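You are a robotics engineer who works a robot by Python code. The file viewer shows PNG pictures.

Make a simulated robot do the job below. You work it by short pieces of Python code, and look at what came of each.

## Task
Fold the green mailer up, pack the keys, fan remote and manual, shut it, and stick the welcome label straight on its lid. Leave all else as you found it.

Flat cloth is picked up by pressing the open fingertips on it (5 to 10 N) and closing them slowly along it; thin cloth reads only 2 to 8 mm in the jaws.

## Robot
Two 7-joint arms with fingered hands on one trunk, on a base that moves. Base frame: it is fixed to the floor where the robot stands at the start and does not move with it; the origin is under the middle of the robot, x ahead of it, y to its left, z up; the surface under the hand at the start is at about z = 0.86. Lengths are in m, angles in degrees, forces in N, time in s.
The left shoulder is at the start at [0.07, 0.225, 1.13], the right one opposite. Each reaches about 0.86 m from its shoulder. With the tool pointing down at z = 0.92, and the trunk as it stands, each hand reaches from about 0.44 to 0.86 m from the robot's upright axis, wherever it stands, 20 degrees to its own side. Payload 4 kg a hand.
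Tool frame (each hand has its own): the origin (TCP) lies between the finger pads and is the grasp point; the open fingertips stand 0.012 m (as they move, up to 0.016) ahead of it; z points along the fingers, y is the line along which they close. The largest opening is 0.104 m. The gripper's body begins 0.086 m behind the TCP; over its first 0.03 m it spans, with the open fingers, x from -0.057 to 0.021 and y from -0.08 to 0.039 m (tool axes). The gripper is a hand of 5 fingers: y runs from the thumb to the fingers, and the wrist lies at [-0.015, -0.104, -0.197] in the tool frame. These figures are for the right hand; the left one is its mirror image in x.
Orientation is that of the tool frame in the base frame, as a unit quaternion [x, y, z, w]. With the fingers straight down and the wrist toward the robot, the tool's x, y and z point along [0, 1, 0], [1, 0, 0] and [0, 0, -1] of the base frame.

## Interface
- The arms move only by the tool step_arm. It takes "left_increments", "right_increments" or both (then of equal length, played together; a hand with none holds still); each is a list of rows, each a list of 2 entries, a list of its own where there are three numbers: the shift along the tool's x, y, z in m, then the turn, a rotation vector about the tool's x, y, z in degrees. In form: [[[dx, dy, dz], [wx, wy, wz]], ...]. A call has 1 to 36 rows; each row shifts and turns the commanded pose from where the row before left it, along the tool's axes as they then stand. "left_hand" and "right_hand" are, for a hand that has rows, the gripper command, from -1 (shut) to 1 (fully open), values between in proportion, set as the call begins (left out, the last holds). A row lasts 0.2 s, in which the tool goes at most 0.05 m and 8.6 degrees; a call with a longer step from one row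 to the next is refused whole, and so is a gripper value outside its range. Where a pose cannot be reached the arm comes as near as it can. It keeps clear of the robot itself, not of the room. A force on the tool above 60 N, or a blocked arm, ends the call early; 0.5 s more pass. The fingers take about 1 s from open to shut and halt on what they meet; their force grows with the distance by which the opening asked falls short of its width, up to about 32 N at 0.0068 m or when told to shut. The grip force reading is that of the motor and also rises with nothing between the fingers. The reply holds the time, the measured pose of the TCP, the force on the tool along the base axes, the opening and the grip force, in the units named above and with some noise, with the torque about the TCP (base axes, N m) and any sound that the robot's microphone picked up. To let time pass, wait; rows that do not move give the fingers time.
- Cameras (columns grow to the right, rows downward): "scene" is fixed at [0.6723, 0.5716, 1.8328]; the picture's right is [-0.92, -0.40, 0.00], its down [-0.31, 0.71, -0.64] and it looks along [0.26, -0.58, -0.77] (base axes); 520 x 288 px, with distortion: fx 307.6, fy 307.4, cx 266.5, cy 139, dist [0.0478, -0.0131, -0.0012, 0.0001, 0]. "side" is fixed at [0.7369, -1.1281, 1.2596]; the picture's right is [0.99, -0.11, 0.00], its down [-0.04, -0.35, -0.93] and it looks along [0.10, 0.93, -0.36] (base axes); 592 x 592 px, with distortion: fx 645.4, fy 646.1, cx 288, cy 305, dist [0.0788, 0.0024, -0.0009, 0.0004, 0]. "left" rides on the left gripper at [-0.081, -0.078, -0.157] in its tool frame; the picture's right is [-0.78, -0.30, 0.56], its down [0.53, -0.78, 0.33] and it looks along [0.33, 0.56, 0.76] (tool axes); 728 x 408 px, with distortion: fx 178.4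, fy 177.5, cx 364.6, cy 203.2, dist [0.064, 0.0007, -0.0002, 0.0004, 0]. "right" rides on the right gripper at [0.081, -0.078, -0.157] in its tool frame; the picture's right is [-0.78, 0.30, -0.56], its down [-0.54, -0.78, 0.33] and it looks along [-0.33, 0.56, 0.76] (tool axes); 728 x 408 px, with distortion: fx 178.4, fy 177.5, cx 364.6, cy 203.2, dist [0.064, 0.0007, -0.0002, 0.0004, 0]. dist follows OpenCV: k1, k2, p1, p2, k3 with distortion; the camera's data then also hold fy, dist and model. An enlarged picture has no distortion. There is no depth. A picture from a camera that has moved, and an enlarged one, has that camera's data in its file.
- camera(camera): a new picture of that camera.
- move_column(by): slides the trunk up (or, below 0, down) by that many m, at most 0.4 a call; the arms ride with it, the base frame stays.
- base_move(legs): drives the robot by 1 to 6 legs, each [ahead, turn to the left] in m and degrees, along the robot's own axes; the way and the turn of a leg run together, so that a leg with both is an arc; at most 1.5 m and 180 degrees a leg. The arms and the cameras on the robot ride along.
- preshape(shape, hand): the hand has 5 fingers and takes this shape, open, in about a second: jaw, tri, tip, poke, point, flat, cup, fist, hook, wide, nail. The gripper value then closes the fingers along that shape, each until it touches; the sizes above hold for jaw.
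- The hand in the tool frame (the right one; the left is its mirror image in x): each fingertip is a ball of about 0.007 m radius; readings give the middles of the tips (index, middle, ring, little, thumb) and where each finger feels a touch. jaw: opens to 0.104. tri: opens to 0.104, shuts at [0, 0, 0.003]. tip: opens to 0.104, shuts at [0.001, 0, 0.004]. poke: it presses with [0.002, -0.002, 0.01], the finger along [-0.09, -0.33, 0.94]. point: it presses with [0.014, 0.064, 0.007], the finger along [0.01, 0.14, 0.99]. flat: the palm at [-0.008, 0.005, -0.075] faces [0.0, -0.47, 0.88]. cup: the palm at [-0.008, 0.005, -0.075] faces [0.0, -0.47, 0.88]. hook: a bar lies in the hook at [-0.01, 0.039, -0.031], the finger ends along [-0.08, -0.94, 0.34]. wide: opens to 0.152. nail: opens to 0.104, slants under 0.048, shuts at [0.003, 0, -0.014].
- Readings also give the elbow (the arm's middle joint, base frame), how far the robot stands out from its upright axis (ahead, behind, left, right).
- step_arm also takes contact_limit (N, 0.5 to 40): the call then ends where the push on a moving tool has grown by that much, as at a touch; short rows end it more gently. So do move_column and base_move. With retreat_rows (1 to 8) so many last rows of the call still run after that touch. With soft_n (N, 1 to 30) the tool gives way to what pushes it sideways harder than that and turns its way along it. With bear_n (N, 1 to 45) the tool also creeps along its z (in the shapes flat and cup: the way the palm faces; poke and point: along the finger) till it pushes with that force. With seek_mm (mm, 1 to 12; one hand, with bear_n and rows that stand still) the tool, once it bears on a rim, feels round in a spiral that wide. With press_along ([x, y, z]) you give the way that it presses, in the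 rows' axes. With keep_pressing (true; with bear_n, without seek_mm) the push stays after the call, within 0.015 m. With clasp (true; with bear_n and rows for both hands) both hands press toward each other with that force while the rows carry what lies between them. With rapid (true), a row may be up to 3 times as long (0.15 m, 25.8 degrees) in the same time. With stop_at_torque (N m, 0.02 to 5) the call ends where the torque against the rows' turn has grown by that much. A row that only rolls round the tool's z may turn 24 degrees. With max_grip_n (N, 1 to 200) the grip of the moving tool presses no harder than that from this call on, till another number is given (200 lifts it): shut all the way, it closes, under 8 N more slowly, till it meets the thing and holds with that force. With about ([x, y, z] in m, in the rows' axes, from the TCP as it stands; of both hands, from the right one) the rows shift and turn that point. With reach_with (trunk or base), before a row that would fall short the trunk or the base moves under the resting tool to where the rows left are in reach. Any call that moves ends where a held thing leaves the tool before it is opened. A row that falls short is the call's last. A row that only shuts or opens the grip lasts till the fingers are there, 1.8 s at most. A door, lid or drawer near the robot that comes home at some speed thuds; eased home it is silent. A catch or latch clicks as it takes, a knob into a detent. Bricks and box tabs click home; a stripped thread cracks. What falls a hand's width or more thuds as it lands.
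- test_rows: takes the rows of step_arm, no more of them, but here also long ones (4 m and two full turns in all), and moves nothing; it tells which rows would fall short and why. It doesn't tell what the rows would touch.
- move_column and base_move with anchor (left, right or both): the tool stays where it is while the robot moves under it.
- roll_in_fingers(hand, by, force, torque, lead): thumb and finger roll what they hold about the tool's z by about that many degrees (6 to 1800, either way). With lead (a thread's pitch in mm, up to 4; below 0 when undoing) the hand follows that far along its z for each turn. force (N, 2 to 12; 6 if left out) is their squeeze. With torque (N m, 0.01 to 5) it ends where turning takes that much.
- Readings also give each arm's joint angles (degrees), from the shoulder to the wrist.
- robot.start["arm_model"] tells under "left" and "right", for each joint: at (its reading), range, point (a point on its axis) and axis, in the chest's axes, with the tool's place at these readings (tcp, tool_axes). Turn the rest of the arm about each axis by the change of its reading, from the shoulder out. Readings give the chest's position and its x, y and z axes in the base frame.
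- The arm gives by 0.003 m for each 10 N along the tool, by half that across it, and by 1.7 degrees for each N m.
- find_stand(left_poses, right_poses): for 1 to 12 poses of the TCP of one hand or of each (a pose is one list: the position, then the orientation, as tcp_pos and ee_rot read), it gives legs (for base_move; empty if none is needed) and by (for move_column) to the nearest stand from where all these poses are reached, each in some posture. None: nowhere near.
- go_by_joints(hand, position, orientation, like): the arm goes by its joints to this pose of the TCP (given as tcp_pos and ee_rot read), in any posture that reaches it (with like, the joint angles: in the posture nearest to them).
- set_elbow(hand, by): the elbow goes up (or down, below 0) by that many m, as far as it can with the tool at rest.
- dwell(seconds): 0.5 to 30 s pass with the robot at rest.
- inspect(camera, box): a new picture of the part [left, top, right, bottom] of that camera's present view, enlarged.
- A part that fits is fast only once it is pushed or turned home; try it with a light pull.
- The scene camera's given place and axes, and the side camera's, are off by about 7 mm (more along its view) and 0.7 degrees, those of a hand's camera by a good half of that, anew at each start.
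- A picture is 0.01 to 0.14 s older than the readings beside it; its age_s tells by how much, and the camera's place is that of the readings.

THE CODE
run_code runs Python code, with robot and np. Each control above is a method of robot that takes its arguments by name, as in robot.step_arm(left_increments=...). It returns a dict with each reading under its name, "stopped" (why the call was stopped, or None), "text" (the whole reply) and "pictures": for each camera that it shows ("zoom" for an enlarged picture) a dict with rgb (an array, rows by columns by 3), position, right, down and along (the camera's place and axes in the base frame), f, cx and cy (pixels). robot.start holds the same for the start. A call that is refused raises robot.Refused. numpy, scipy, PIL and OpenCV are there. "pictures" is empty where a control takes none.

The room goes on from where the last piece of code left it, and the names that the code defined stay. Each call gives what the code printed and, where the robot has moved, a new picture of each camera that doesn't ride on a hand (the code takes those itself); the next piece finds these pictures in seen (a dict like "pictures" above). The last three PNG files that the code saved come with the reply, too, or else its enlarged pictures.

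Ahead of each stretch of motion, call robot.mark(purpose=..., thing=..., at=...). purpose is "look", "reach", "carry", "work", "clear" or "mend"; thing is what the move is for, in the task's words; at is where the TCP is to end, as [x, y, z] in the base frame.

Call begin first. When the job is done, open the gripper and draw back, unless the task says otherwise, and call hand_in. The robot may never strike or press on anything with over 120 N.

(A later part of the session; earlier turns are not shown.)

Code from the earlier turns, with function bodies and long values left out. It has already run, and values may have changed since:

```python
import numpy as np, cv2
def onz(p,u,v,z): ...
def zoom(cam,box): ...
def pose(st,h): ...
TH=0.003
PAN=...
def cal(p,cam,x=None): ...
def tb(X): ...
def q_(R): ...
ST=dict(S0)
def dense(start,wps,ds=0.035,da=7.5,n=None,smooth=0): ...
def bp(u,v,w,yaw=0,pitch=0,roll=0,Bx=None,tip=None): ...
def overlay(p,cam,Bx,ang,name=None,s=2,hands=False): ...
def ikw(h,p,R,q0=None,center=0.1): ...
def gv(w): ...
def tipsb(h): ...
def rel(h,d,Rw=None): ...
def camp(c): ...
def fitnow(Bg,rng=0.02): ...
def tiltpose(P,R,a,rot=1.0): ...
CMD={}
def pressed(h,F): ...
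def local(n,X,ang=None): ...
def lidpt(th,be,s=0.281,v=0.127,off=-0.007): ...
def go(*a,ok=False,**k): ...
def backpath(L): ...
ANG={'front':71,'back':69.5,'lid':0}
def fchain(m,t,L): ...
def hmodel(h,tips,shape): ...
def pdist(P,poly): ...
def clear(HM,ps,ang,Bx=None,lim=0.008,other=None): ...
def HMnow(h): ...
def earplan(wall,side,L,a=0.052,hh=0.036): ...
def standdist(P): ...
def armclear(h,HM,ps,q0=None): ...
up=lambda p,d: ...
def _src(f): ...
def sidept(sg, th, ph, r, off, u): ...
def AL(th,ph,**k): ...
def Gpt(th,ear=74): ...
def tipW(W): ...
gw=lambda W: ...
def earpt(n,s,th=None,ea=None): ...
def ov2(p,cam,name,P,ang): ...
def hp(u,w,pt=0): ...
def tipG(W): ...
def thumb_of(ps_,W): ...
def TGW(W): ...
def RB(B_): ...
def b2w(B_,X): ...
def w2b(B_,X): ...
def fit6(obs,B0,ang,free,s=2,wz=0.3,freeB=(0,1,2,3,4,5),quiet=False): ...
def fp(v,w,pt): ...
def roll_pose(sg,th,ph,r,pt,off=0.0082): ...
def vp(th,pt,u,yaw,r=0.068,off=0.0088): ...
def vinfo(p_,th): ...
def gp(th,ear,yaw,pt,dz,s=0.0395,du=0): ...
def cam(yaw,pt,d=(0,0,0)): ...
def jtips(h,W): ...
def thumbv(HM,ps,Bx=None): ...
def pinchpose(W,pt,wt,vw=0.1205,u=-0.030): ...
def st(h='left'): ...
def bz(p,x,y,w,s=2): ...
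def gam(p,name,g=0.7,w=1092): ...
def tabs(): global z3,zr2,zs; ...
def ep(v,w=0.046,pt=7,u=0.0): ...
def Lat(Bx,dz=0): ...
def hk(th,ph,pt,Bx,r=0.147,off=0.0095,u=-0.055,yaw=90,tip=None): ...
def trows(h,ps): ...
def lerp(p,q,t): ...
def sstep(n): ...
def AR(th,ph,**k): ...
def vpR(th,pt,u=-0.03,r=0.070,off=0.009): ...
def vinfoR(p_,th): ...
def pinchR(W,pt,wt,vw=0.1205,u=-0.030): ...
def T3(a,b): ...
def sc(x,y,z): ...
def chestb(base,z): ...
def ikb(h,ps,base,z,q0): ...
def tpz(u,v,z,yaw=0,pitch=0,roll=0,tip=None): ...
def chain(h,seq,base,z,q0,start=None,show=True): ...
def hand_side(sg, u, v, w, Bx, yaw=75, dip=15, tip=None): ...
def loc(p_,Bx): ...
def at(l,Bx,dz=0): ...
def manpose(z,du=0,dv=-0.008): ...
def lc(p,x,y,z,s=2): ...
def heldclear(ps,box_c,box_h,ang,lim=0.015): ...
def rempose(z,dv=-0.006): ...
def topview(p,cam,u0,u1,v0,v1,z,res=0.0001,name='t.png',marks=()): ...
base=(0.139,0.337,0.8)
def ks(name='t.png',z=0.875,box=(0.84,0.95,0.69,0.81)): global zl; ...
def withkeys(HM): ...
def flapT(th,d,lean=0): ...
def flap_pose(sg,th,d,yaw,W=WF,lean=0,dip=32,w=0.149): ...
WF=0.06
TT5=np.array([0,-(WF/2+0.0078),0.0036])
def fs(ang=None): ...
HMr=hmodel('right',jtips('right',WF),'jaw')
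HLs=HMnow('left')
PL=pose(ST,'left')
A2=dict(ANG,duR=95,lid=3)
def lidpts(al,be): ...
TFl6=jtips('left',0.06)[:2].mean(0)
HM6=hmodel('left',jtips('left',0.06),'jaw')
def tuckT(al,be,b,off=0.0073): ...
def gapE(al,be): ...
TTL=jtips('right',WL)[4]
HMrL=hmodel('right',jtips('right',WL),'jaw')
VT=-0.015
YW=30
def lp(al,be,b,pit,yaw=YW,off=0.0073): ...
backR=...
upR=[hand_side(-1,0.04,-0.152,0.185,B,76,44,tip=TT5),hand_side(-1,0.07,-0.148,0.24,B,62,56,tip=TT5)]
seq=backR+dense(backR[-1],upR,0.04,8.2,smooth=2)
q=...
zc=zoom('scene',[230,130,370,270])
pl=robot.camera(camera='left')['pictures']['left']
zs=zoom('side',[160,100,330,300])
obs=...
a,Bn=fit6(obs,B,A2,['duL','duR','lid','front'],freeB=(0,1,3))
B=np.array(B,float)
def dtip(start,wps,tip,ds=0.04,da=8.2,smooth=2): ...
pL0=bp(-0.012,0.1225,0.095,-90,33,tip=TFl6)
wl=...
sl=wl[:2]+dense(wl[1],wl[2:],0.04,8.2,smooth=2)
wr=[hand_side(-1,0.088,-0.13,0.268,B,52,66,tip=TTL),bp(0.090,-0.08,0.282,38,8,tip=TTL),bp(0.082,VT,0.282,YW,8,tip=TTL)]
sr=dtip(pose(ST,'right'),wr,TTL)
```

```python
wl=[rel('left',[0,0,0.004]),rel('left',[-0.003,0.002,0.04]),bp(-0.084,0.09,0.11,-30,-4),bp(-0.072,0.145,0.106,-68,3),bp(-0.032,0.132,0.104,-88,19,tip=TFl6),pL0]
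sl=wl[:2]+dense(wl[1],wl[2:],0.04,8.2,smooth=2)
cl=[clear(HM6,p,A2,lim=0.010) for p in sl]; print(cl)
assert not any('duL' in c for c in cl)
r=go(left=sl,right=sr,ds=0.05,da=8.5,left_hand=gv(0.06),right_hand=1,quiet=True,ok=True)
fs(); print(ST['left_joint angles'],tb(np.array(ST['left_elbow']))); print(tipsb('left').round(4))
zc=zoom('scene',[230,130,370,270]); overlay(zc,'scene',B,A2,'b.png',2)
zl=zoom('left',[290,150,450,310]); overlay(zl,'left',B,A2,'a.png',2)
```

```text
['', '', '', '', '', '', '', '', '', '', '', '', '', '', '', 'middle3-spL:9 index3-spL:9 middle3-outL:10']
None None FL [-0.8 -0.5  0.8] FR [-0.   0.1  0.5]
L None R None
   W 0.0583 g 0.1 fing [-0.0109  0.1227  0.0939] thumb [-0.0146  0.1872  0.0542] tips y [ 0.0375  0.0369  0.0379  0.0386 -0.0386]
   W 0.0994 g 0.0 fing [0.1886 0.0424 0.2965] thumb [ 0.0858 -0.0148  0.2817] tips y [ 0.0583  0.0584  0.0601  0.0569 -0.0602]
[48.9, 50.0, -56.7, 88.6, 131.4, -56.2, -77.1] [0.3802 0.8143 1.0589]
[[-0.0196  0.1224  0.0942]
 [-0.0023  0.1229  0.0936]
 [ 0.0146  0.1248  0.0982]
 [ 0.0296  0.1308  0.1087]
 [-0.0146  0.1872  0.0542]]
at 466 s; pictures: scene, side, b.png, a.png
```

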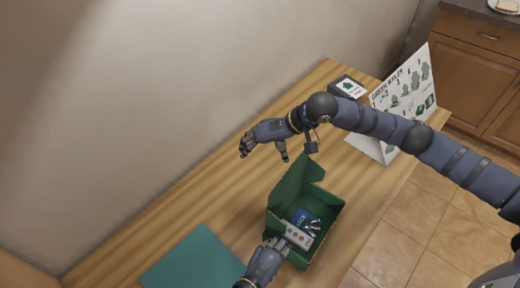

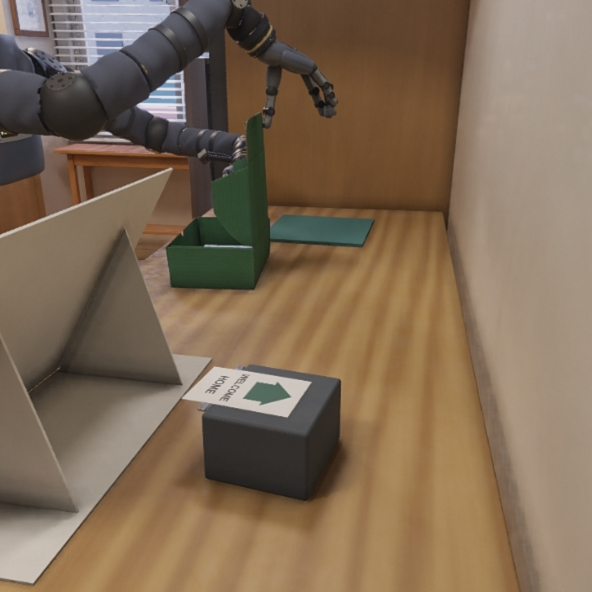

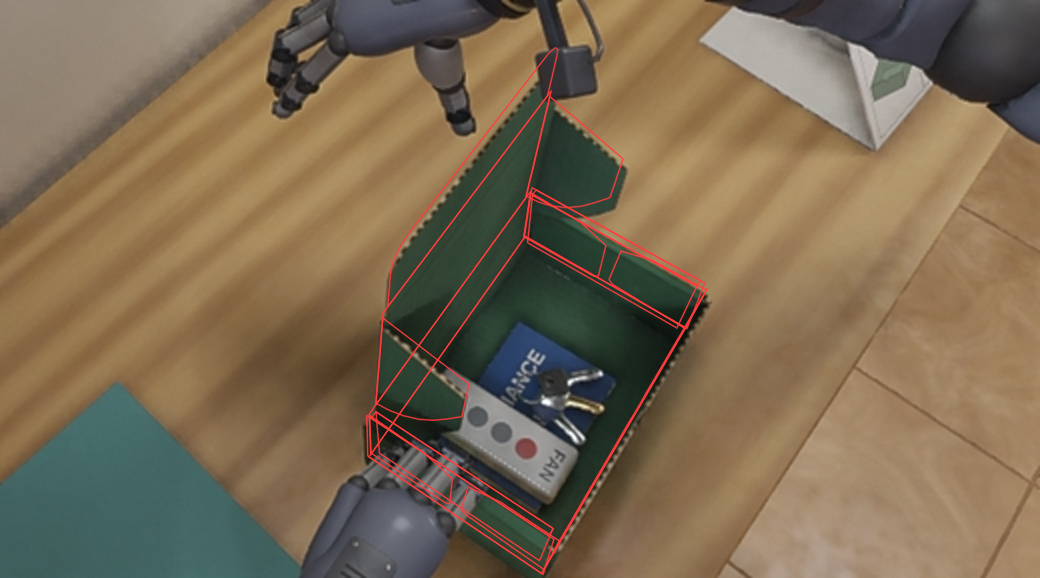

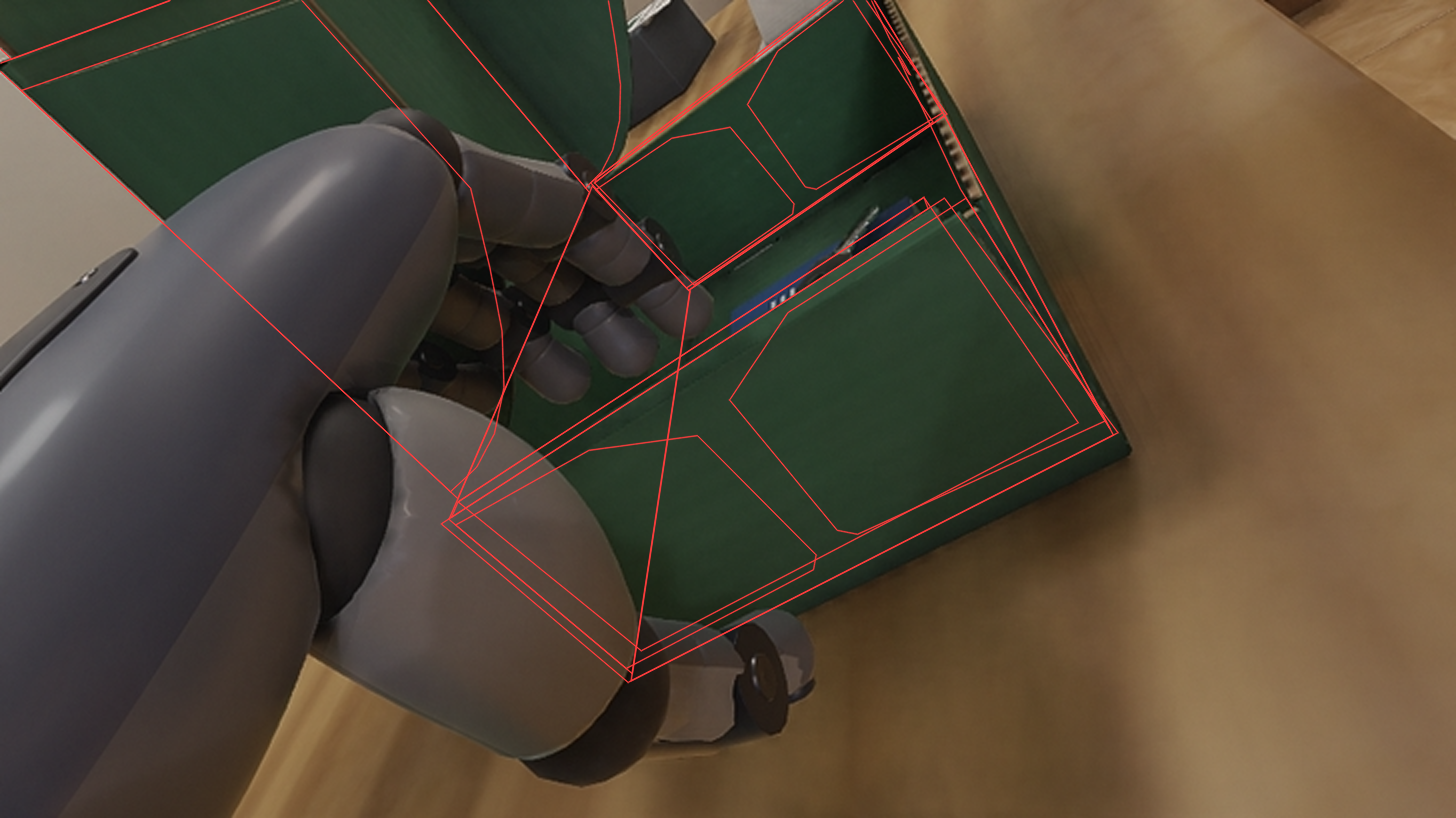

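```python
zs=zoom('side',[160,100,330,300]); gam(zs,'c.png',0.7,1184); gam(zc,'b.png',0.7,1040); gam(zl,'a.png',0.55,1456)
```

```text
at 466 s; pictures: c.png, b.png, a.png
```

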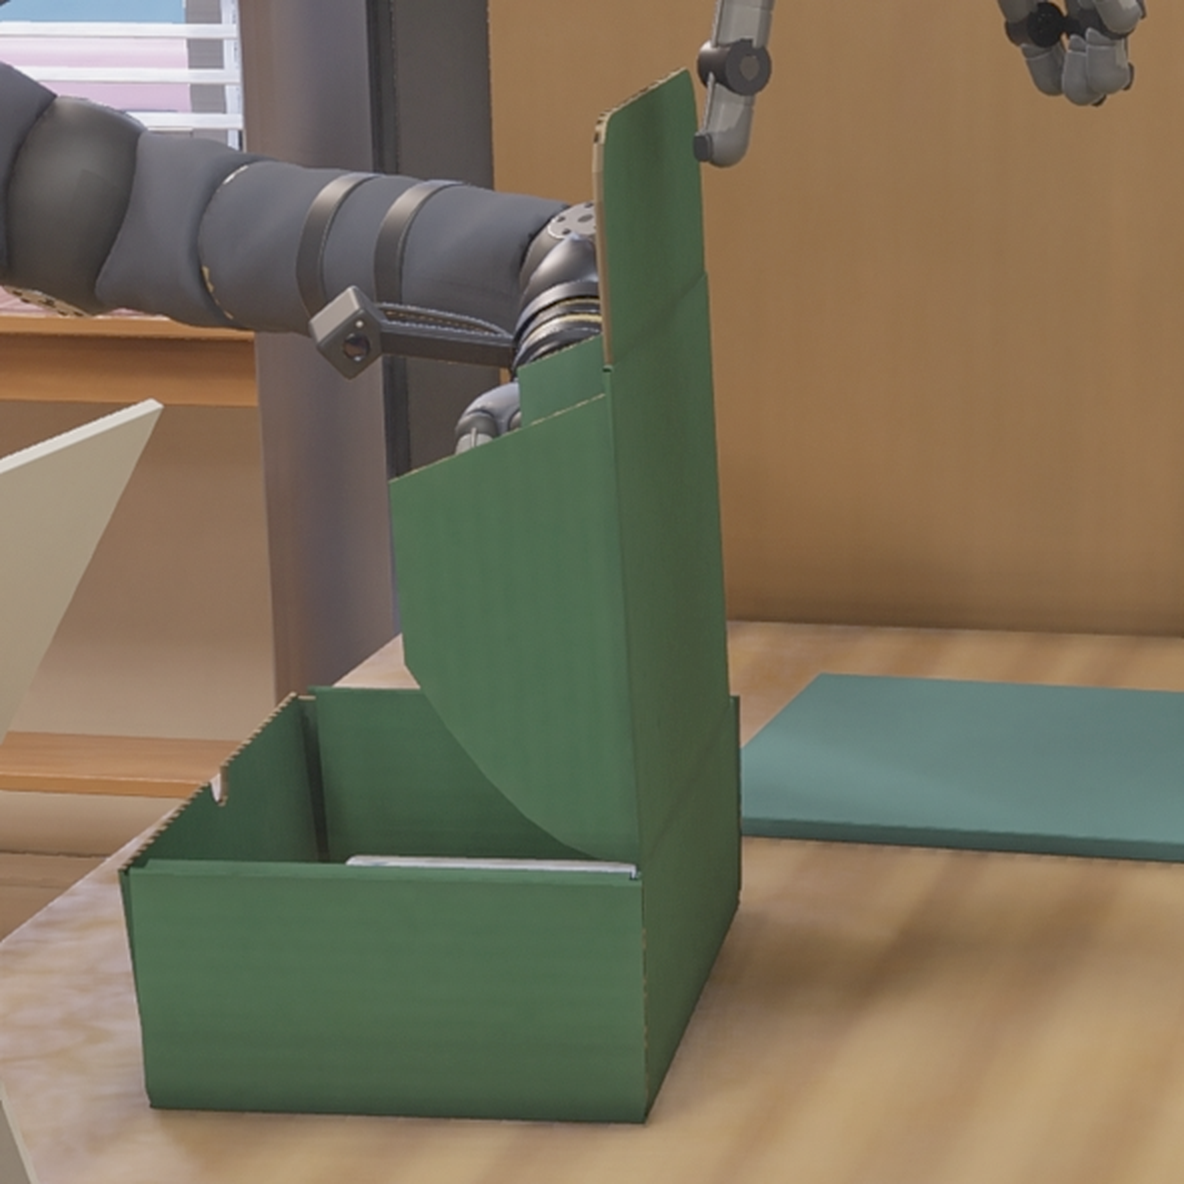

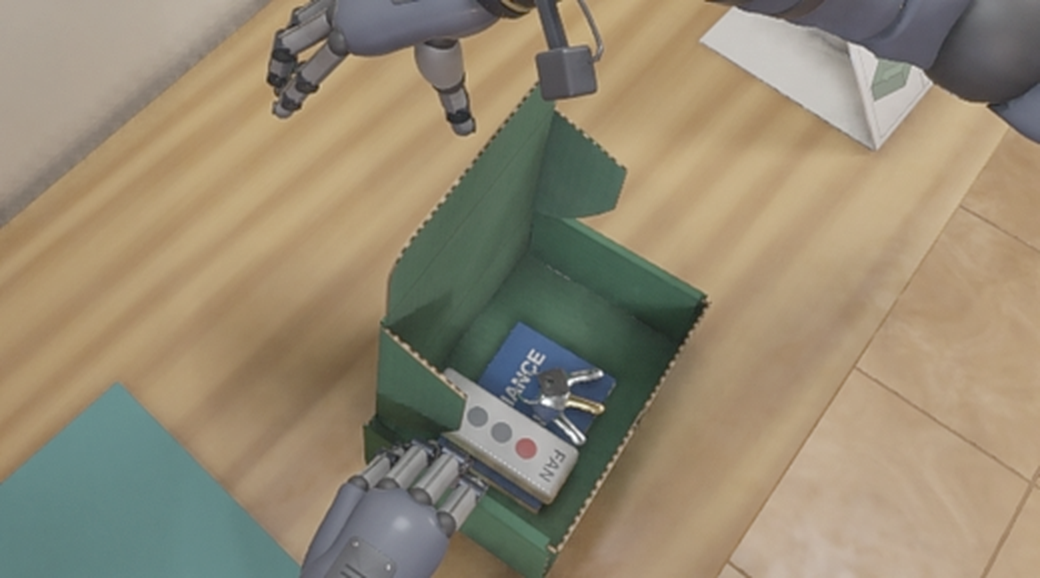

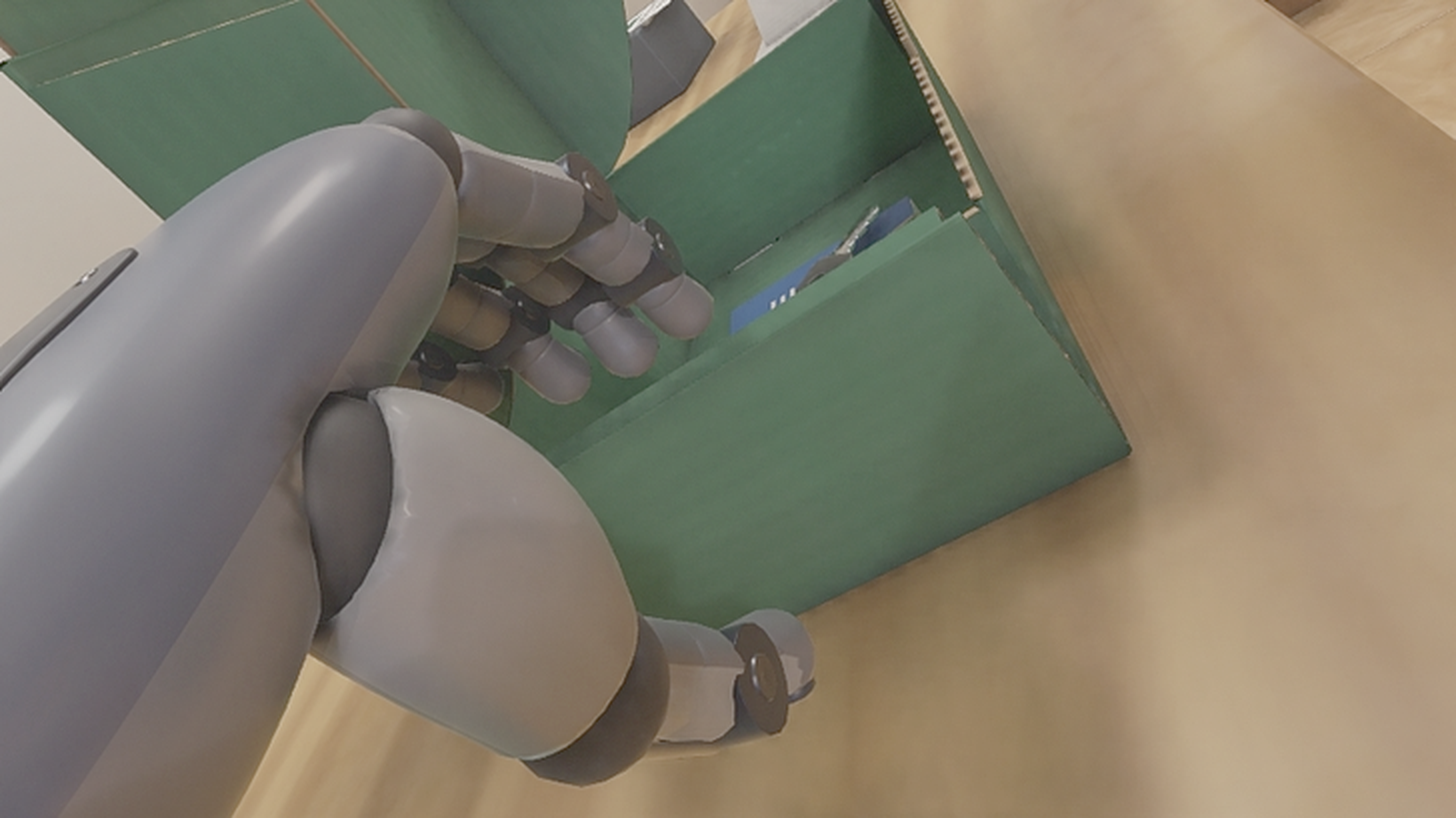

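```python
print(PAN['spL'][3],PAN['outL'][3])
obs=[('side',zs,(150,1106),'floor',-0.0768,-0.121,0),('side',zs,(644,1121),'floor',0.0768,-0.121,0),('side',zs,(740,902),'floor',0.078,0.119,0),
('side',zs,(607,369),'lid',0.302,-0.1083,TH/2),('side',zs,(707,273),'lid',0.302,0.1083,0),('side',zs,(391,482),'duR',0.2725,-0.1743,TH/2),('side',zs,(405,662),'duR',0.218,-0.1743,TH/2),('side',zs,(518,369),'duL',0.2725,0.1743,TH/2),
('left',zl,(1131,453),'floor',-0.0768,0.121,0),('left',zl,(977,197),'front',-0.152,0.1165,TH/2),('left',zl,(3,66),'lid',0.302,0.1083,TH/2),('side',zs,(124,870),'front',-0.152,-0.1165,TH/2),('side',zs,(295,696),'front',-0.152,0.1165,TH/2),
('scene',zc,(626,168),'duR',0.2725,-0.1743,TH/2),('scene',zc,(617,209),'duR',0.218,-0.1743,TH/2),('scene',zc,(466,397),'duL',0.2725,0.1743,TH/2),('scene',zc,(707,302),'front',-0.152,-0.1165,TH/2),('scene',zc,(555,549),'front',-0.152,0.1165,TH/2)]
a,Bn=fit6(obs,B,A2,['duL','duR','lid','front'],freeB=(0,1,3)); print(w2b(B,Bn[:3]),Bn[3]-B[3])
B=Bn[:len(B)].copy(); A2.update(duL=a['duL'],duR=a['duR'],lid=a['lid'],front=a['front']); ANG.update(A2)
print(tipsb('left').round(4),tipsb('right')[4])
c=cal(zl,'left')
for px in ((957,216),(936,207),(760,335),(745,328),(600,438),(585,428)): print(px,w2b(B,onz(c,px[0]/2-.5,px[1]/2-.5,0.86+0.079)).round(4))
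overlay(zl,'left',B,A2,'a.png',2);
```

```text
[(0.074, 0.1955), (0.074, 0.2015), (-0.074, 0.2015), (-0.074, 0.1955)] [(0.078, 0.119), (0.078, 0.1955), (-0.078, 0.1955), (-0.078, 0.119)]
{'duL': 91.0, 'duR': 90.8, 'lid': 3.8, 'front': 86.8} [  0.7458   0.125    0.86   -11.7352   0.       0.    ] res mm [0.9 1.1 0.5 0.5 1.  0.6 1.5 0.7 2.  0.4 2.8 1.4 3.2 2.3 2.1 0.8 3.2 0.9 0. ]
[-0.0049  0.0058  0.    ] -1.1229255435373666
[[-0.017   0.1163  0.0942]
 [ 0.0003  0.1171  0.0936]
 [ 0.0172  0.1193  0.0982]
 [ 0.032   0.1256  0.1087]
 [-0.0133  0.1812  0.0542]] [ 0.0911 -0.0189  0.2817]
(957, 216) [-0.0767  0.1239  0.079 ]
(936, 207) [-0.0733  0.1153  0.079 ]
(760, 335) [-0.0276  0.1223  0.079 ]
(745, 328) [-0.0232  0.1152  0.079 ]
(600, 438) [0.0197 0.1235 0.079 ]
(585, 428) [0.0269 0.1145 0.079 ]
at 466 s; pictures: a.png
```

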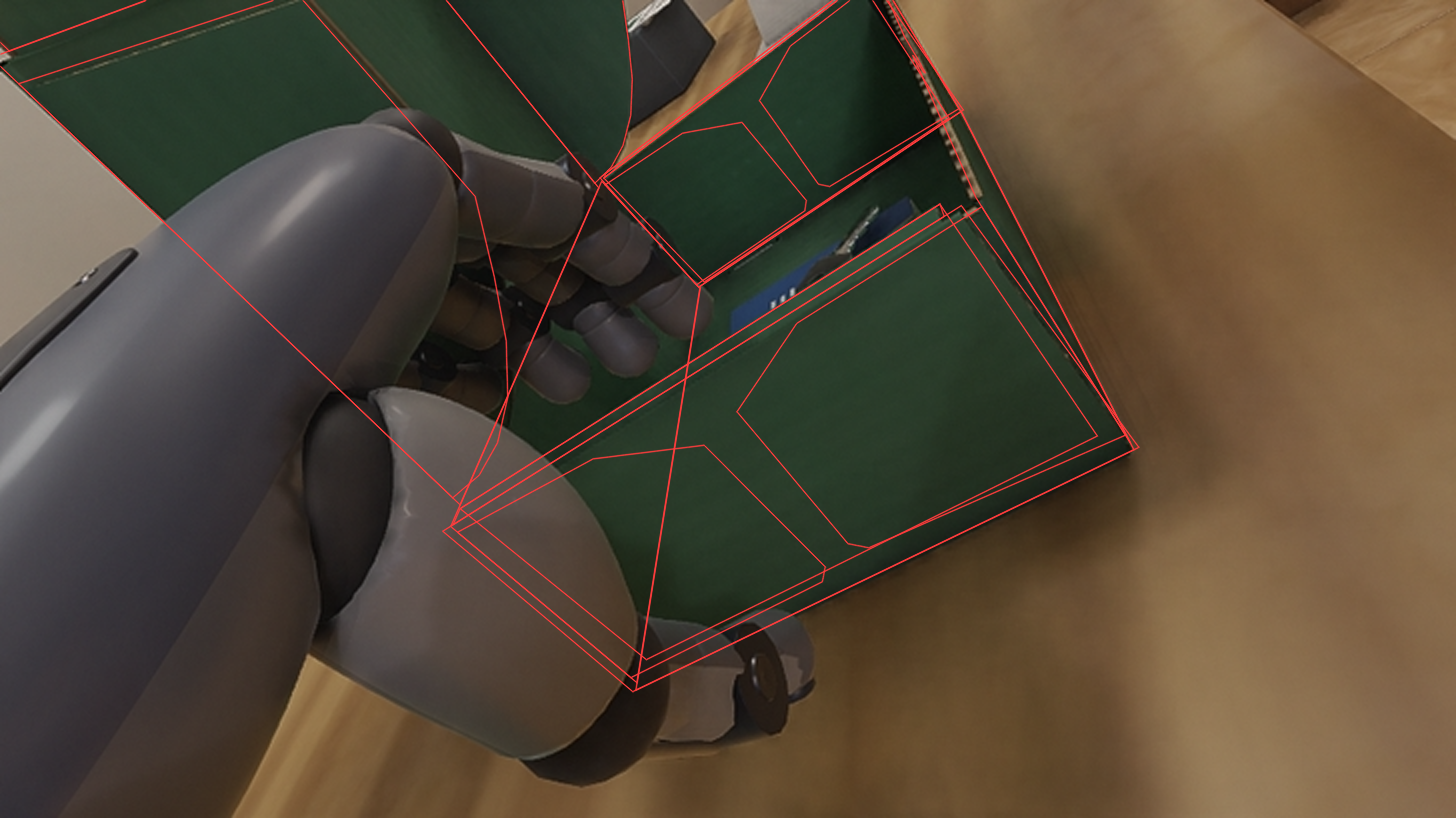

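```python
robot.mark(purpose='work',thing='mailer lid',at=[float(x) for x in lp(65,105,0.05,20)[0]])
r=go(left=[rel('left',[0,0.006,-0.004]),rel('left',[0,0.0062,-0.009]),rel('left',[0,0.0065,-0.015]),rel('left',[0,0.007,-0.020])],quiet=True,ok=True)
fs(); print(tipsb('left').round(4))
zl=zoom('left',[290,150,450,310]); overlay(zl,'left',B,A2,'a.png',2);
```

```text
None None FL [1.3 3.2 6.6] FR [ 0.1 -1.  -0.1]
L [[-0.0089, 0.0434, 0.0109], None, None, None, None] R None
   W 0.0601 g 0.2 fing [-0.009   0.1236  0.08  ] thumb [-0.0138  0.1888  0.0385] tips y [ 0.0405  0.0369  0.0379  0.0386 -0.0386]
   W 0.0994 g 0.0 fing [0.1918 0.0414 0.2963] thumb [ 0.0904 -0.0181  0.2812] tips y [ 0.0583  0.0584  0.0601  0.0569 -0.0602]
[[-0.0178  0.1219  0.0811]
 [-0.0002  0.1253  0.0789]
 [ 0.0166  0.1275  0.0834]
 [ 0.0315  0.134   0.0938]
 [-0.0138  0.1888  0.0385]]
at 467 s; pictures: scene, side, a.png
```

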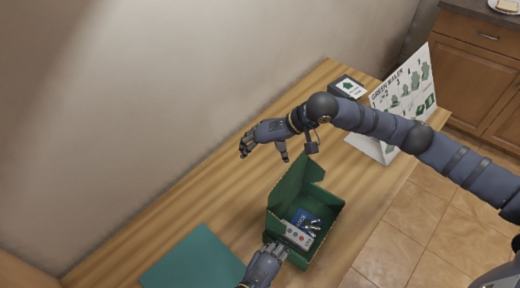

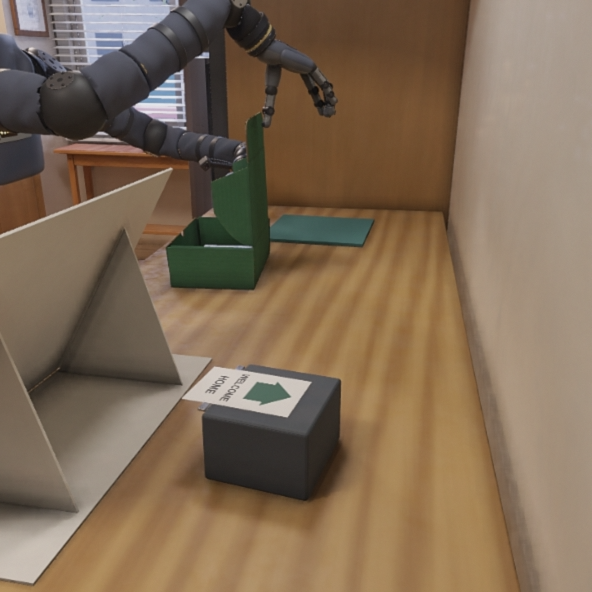

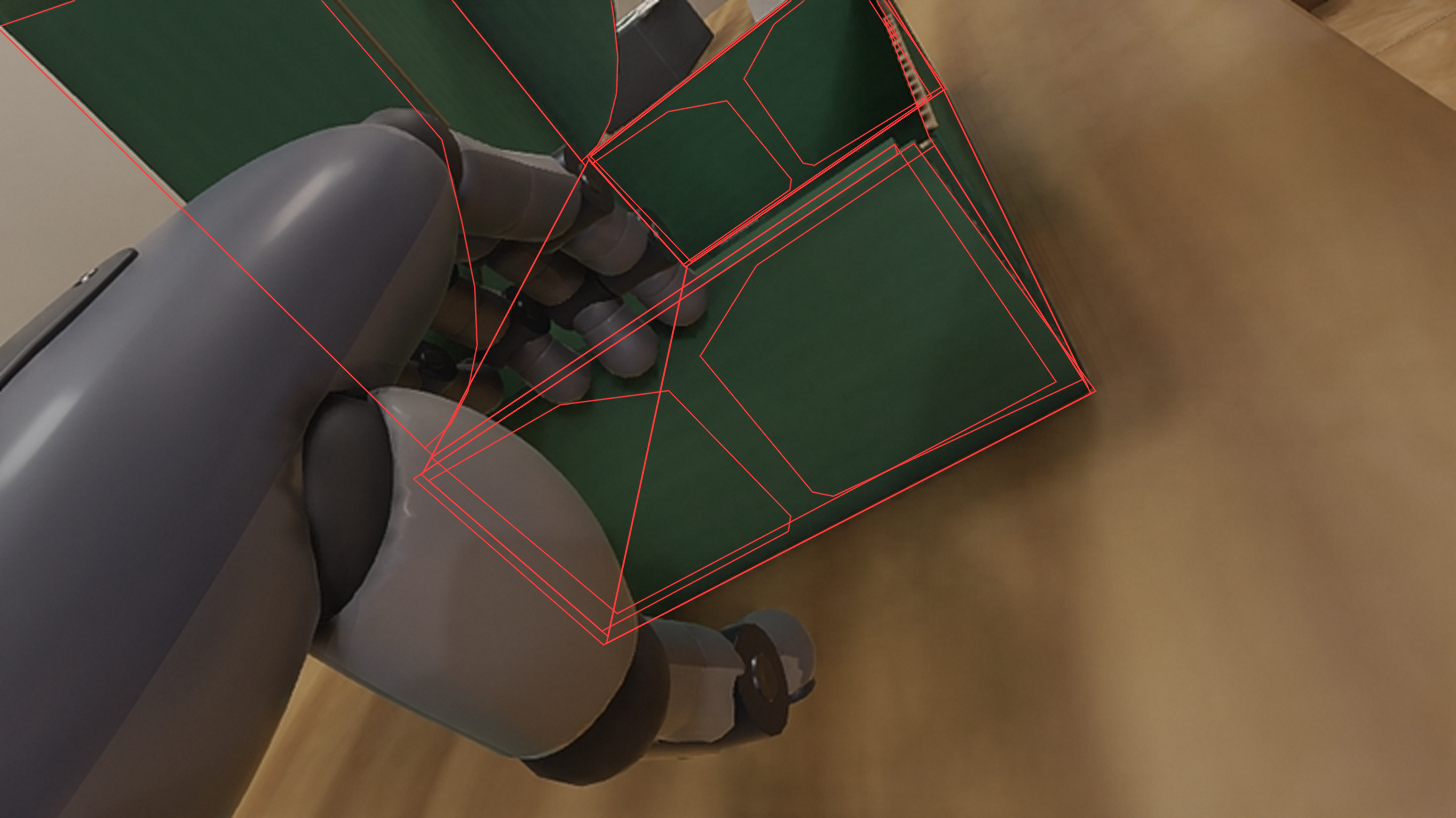

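```python
gam(zl,'a.png',0.5,1456)
c=cal(zl,'left')
for px in ((908,152),(890,140)): print(px,w2b(B,onz(c,px[0]/2-.5,px[1]/2-.5,0.86+0.079)).round(4))
print(w2b(B,onz(c,1089/2-.5,392/2-.5,0.86)).round(4))
P,R=pose(ST,'left'); print(w2b(B,P+R@np.array(r['left_touch'][0])).round(4))
zs=zoom('side',[160,100,330,300]); overlay(zs,'side',B,A2,'c.png',2);
zc=zoom('scene',[250,200,330,280]); overlay(zc,'scene',B,A2,'b.png',2);
```

```text
(908, 152) [-0.0766  0.1238  0.079 ]
(890, 140) [-0.0736  0.1118  0.079 ]
[-0.0763  0.1163  0.    ]
[-0.0203  0.1159  0.0773]
at 467 s; pictures: a.png, c.png, b.png
```

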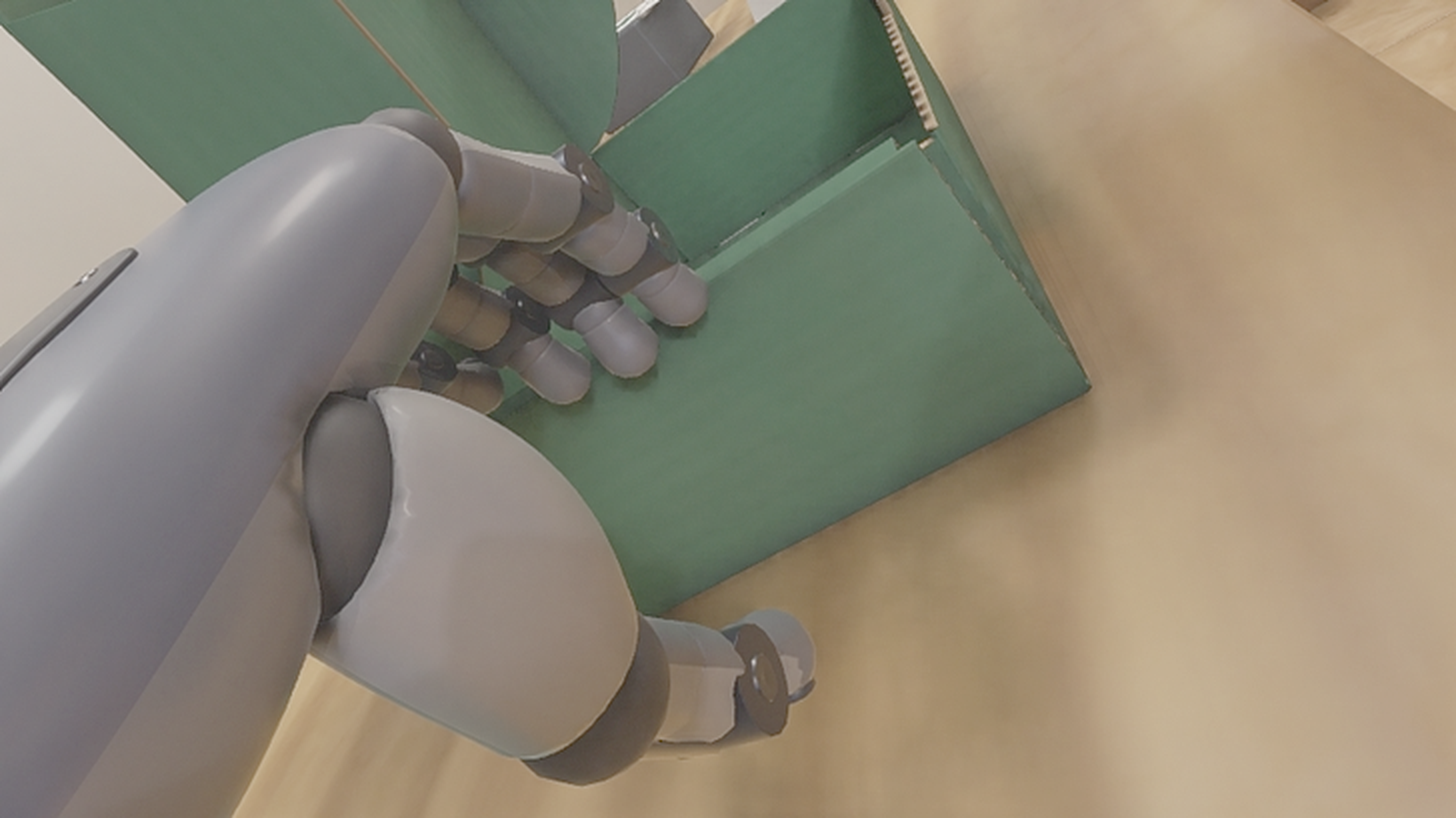

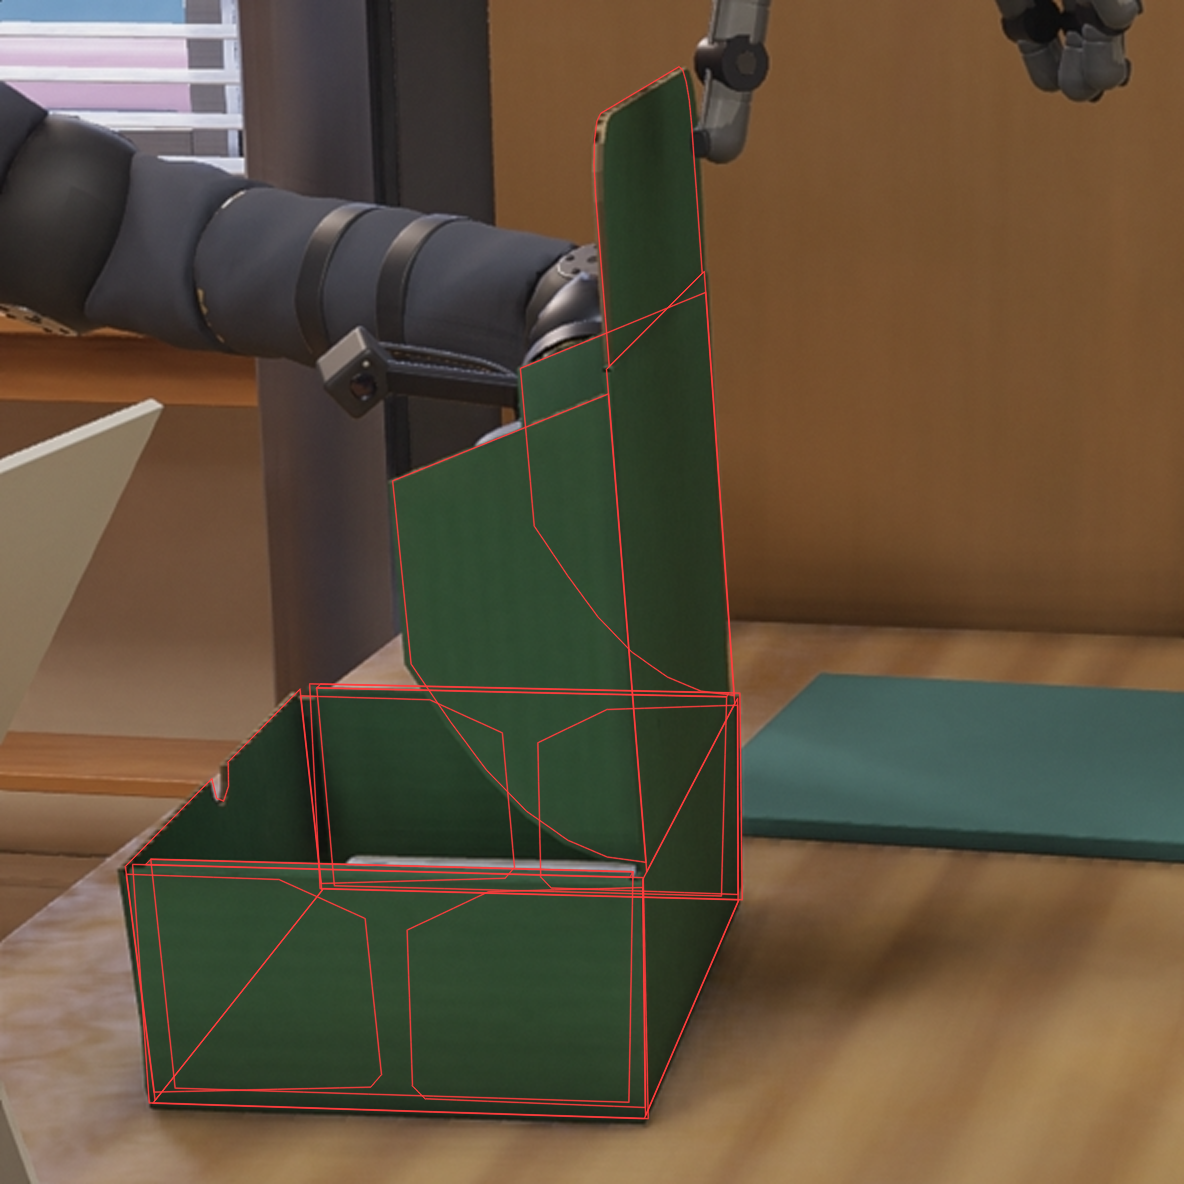

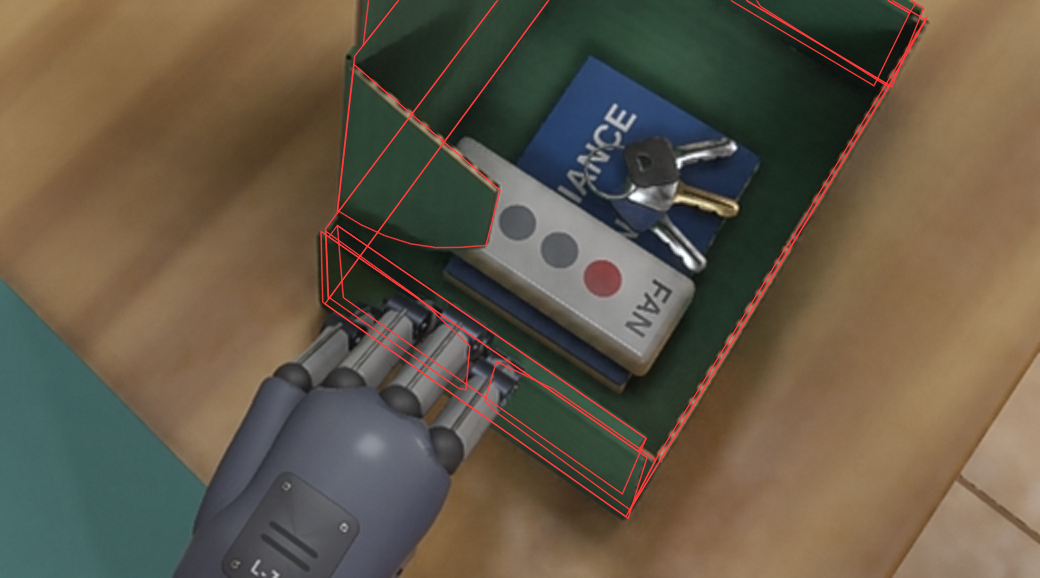

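```python
c0=bp(-0.008,0.1237,0.074,-91,33,tip=TFl6)
S=CMD['left']; P,R=pose(ST,'left')
S0=(S[0],S[1]); print(w2b(B,S0[0]+S0[1]@TFl6))
wl=[bp(-0.008,0.123,0.083,-90,35,tip=TFl6),bp(-0.008,0.1195,0.090,-90,38,tip=TFl6),bp(-0.008,0.1178,0.087,-90,38,tip=TFl6),bp(-0.008,0.1178,0.080,-90,38,tip=TFl6),bp(-0.008,0.1178,0.072,-90,38,tip=TFl6)]
r=go(left=wl,start={'left':S0},quiet=True,ok=True)
fs(); print(tipsb('left').round(4)); P,R=pose(ST,'left'); print([w2b(B,P+R@np.array(t)).round(4) for t in r['left_touch'] if t])
HL=HMnow('left'); N,C,rr=HL; X=w2b(B,P+C@R.T); k=X[:,2]>0.075; print('min v',(X[k,1]-rr[k]).min(),N[k][np.argmin(X[k,1]-rr[k])])
zl=zoom('left',[290,150,450,310]); gam(zl,'a.png',0.5,1200)
zc=zoom('scene',[250,200,330,280]); overlay(zc,'scene',B,A2,'b.png',2);
```

```text
[-0.0086  0.1237  0.0736]
None None FL [-1.4  3.9 12.3] FR [-0.3 -0.3  0.3]
L [[-0.008, 0.0412, 0.01], [0.01, 0.0407, 0.0108], None, None, None] R None
   W 0.062 g 0.1 fing [-0.0069  0.1192  0.0855] thumb [-0.0101  0.1806  0.0362] tips y [ 0.0384  0.0418  0.0379  0.0386 -0.0386]
   W 0.0994 g 0.0 fing [0.1917 0.0413 0.2958] thumb [ 0.0902 -0.0182  0.2807] tips y [ 0.0583  0.0584  0.0601  0.0569 -0.0602]
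[[-0.0155  0.1205  0.0843]
 [ 0.0016  0.1179  0.0866]
 [ 0.0182  0.123   0.0869]
 [ 0.0332  0.13    0.0968]
 [-0.0101  0.1806  0.0362]]
[array([-0.0181,  0.1141,  0.0808]), array([-0.0001,  0.1139,  0.0799])]
min v 0.11087533495165322 middle3
at 468 s; pictures: scene, side, a.png, b.png
```

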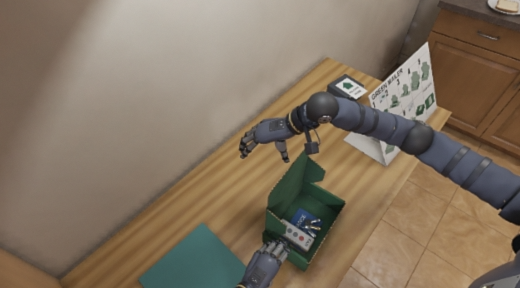

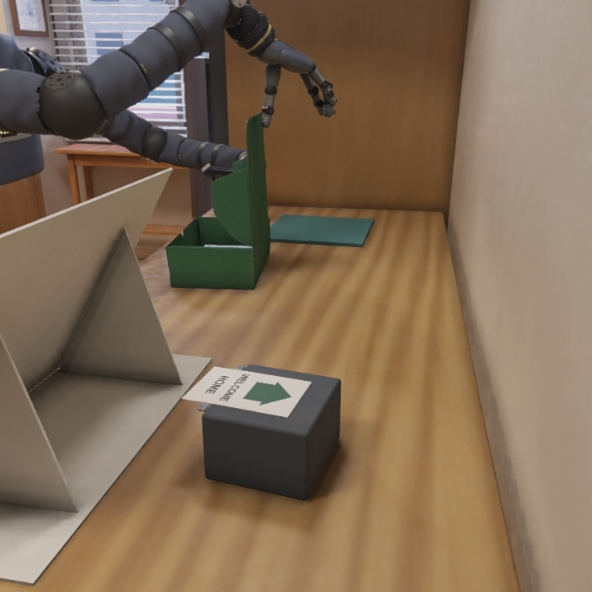

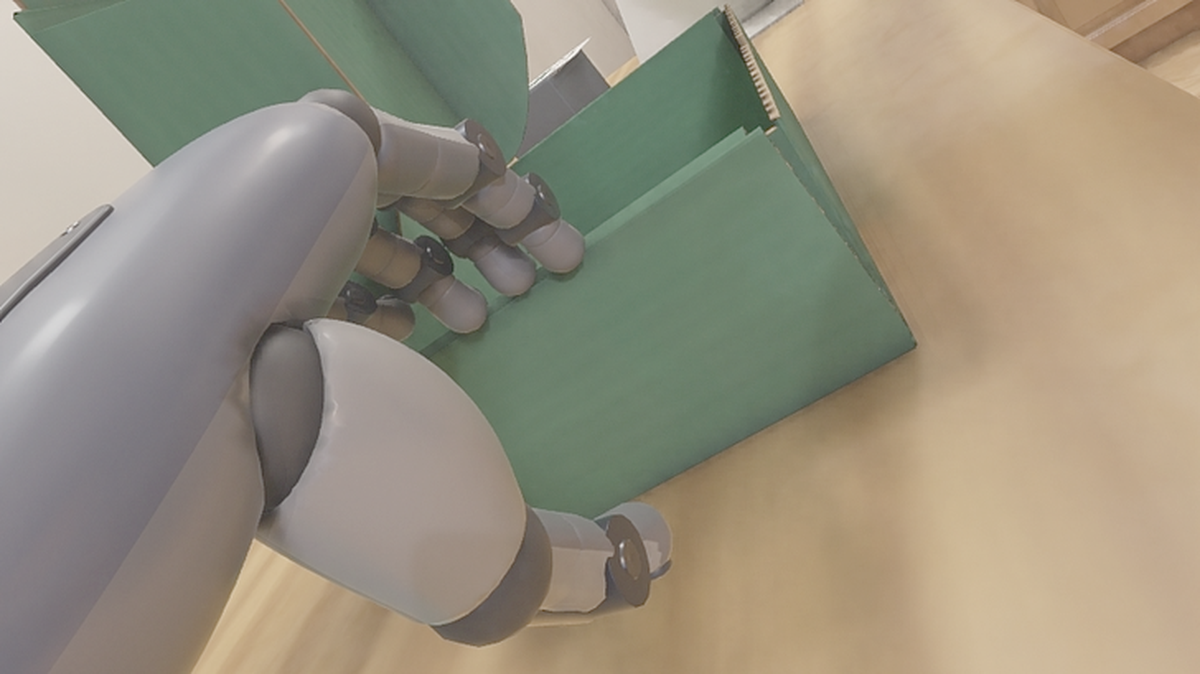

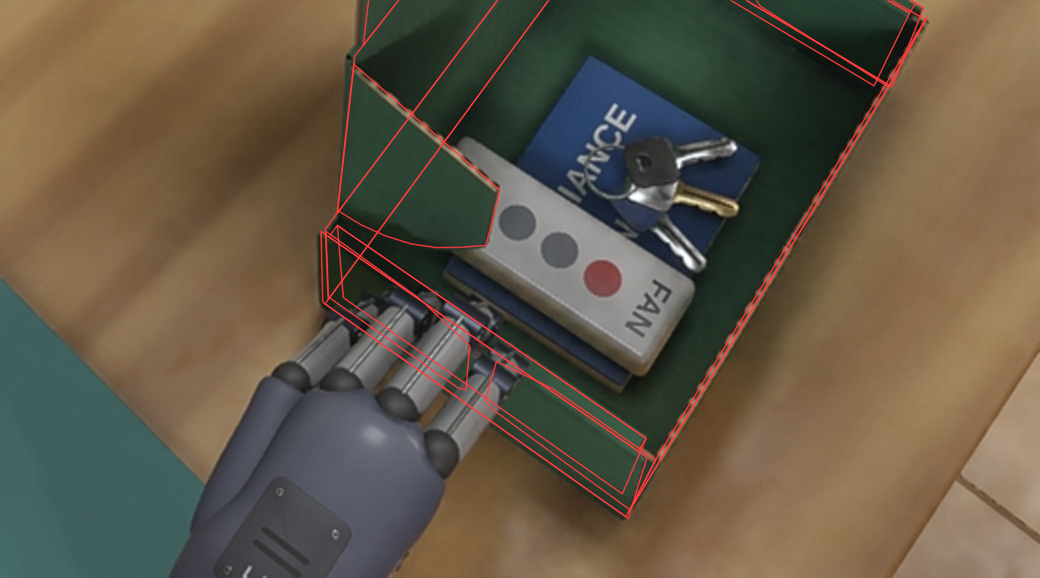

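```python
ph=[lp(al,be,0.055,pit,off=0.008) for al,be,pit in [(4,0,8),(11,3,9),(19,4,10),(27,4,11),(35,4,12),(43,4,13),(51,4,14)]]
r=go(right=ph,ds=0.05,da=8.5,quiet=True,ok=True)
fs()
A=dict(A2,lid=51,tuck=4)
zs=zoom('side',[140,120,310,300]); overlay(zs,'side',B,A,'c.png',2);
zl=zoom('left',[290,130,470,310]); gam(zl,'a.png',0.5,1200)
zc=zoom('scene',[230,130,370,270]); overlay(zc,'scene',B,A,'b.png',2);
```

```text
None None FL [-0.9  1.  14.6] FR [-0.1 -0.2  1.7]
L [None, [0.0084, 0.0381, 0.0121], None, None, None] R [None, None, None, None, [0.0042, -0.0677, 0.0069]]
   W 0.0606 g 0.1 fing [-0.0097  0.1206  0.084 ] thumb [-0.0121  0.1794  0.0359] tips y [ 0.0364  0.0382  0.0379  0.0386 -0.0386]
   W 0.0951 g 0.0 fing [0.0232 0.0386 0.2409] thumb [-0.0788 -0.0161  0.2146] tips y [ 0.0583  0.0584  0.0601  0.0569 -0.0603]
at 475 s; pictures: scene, side, c.png, a.png, b.png
```

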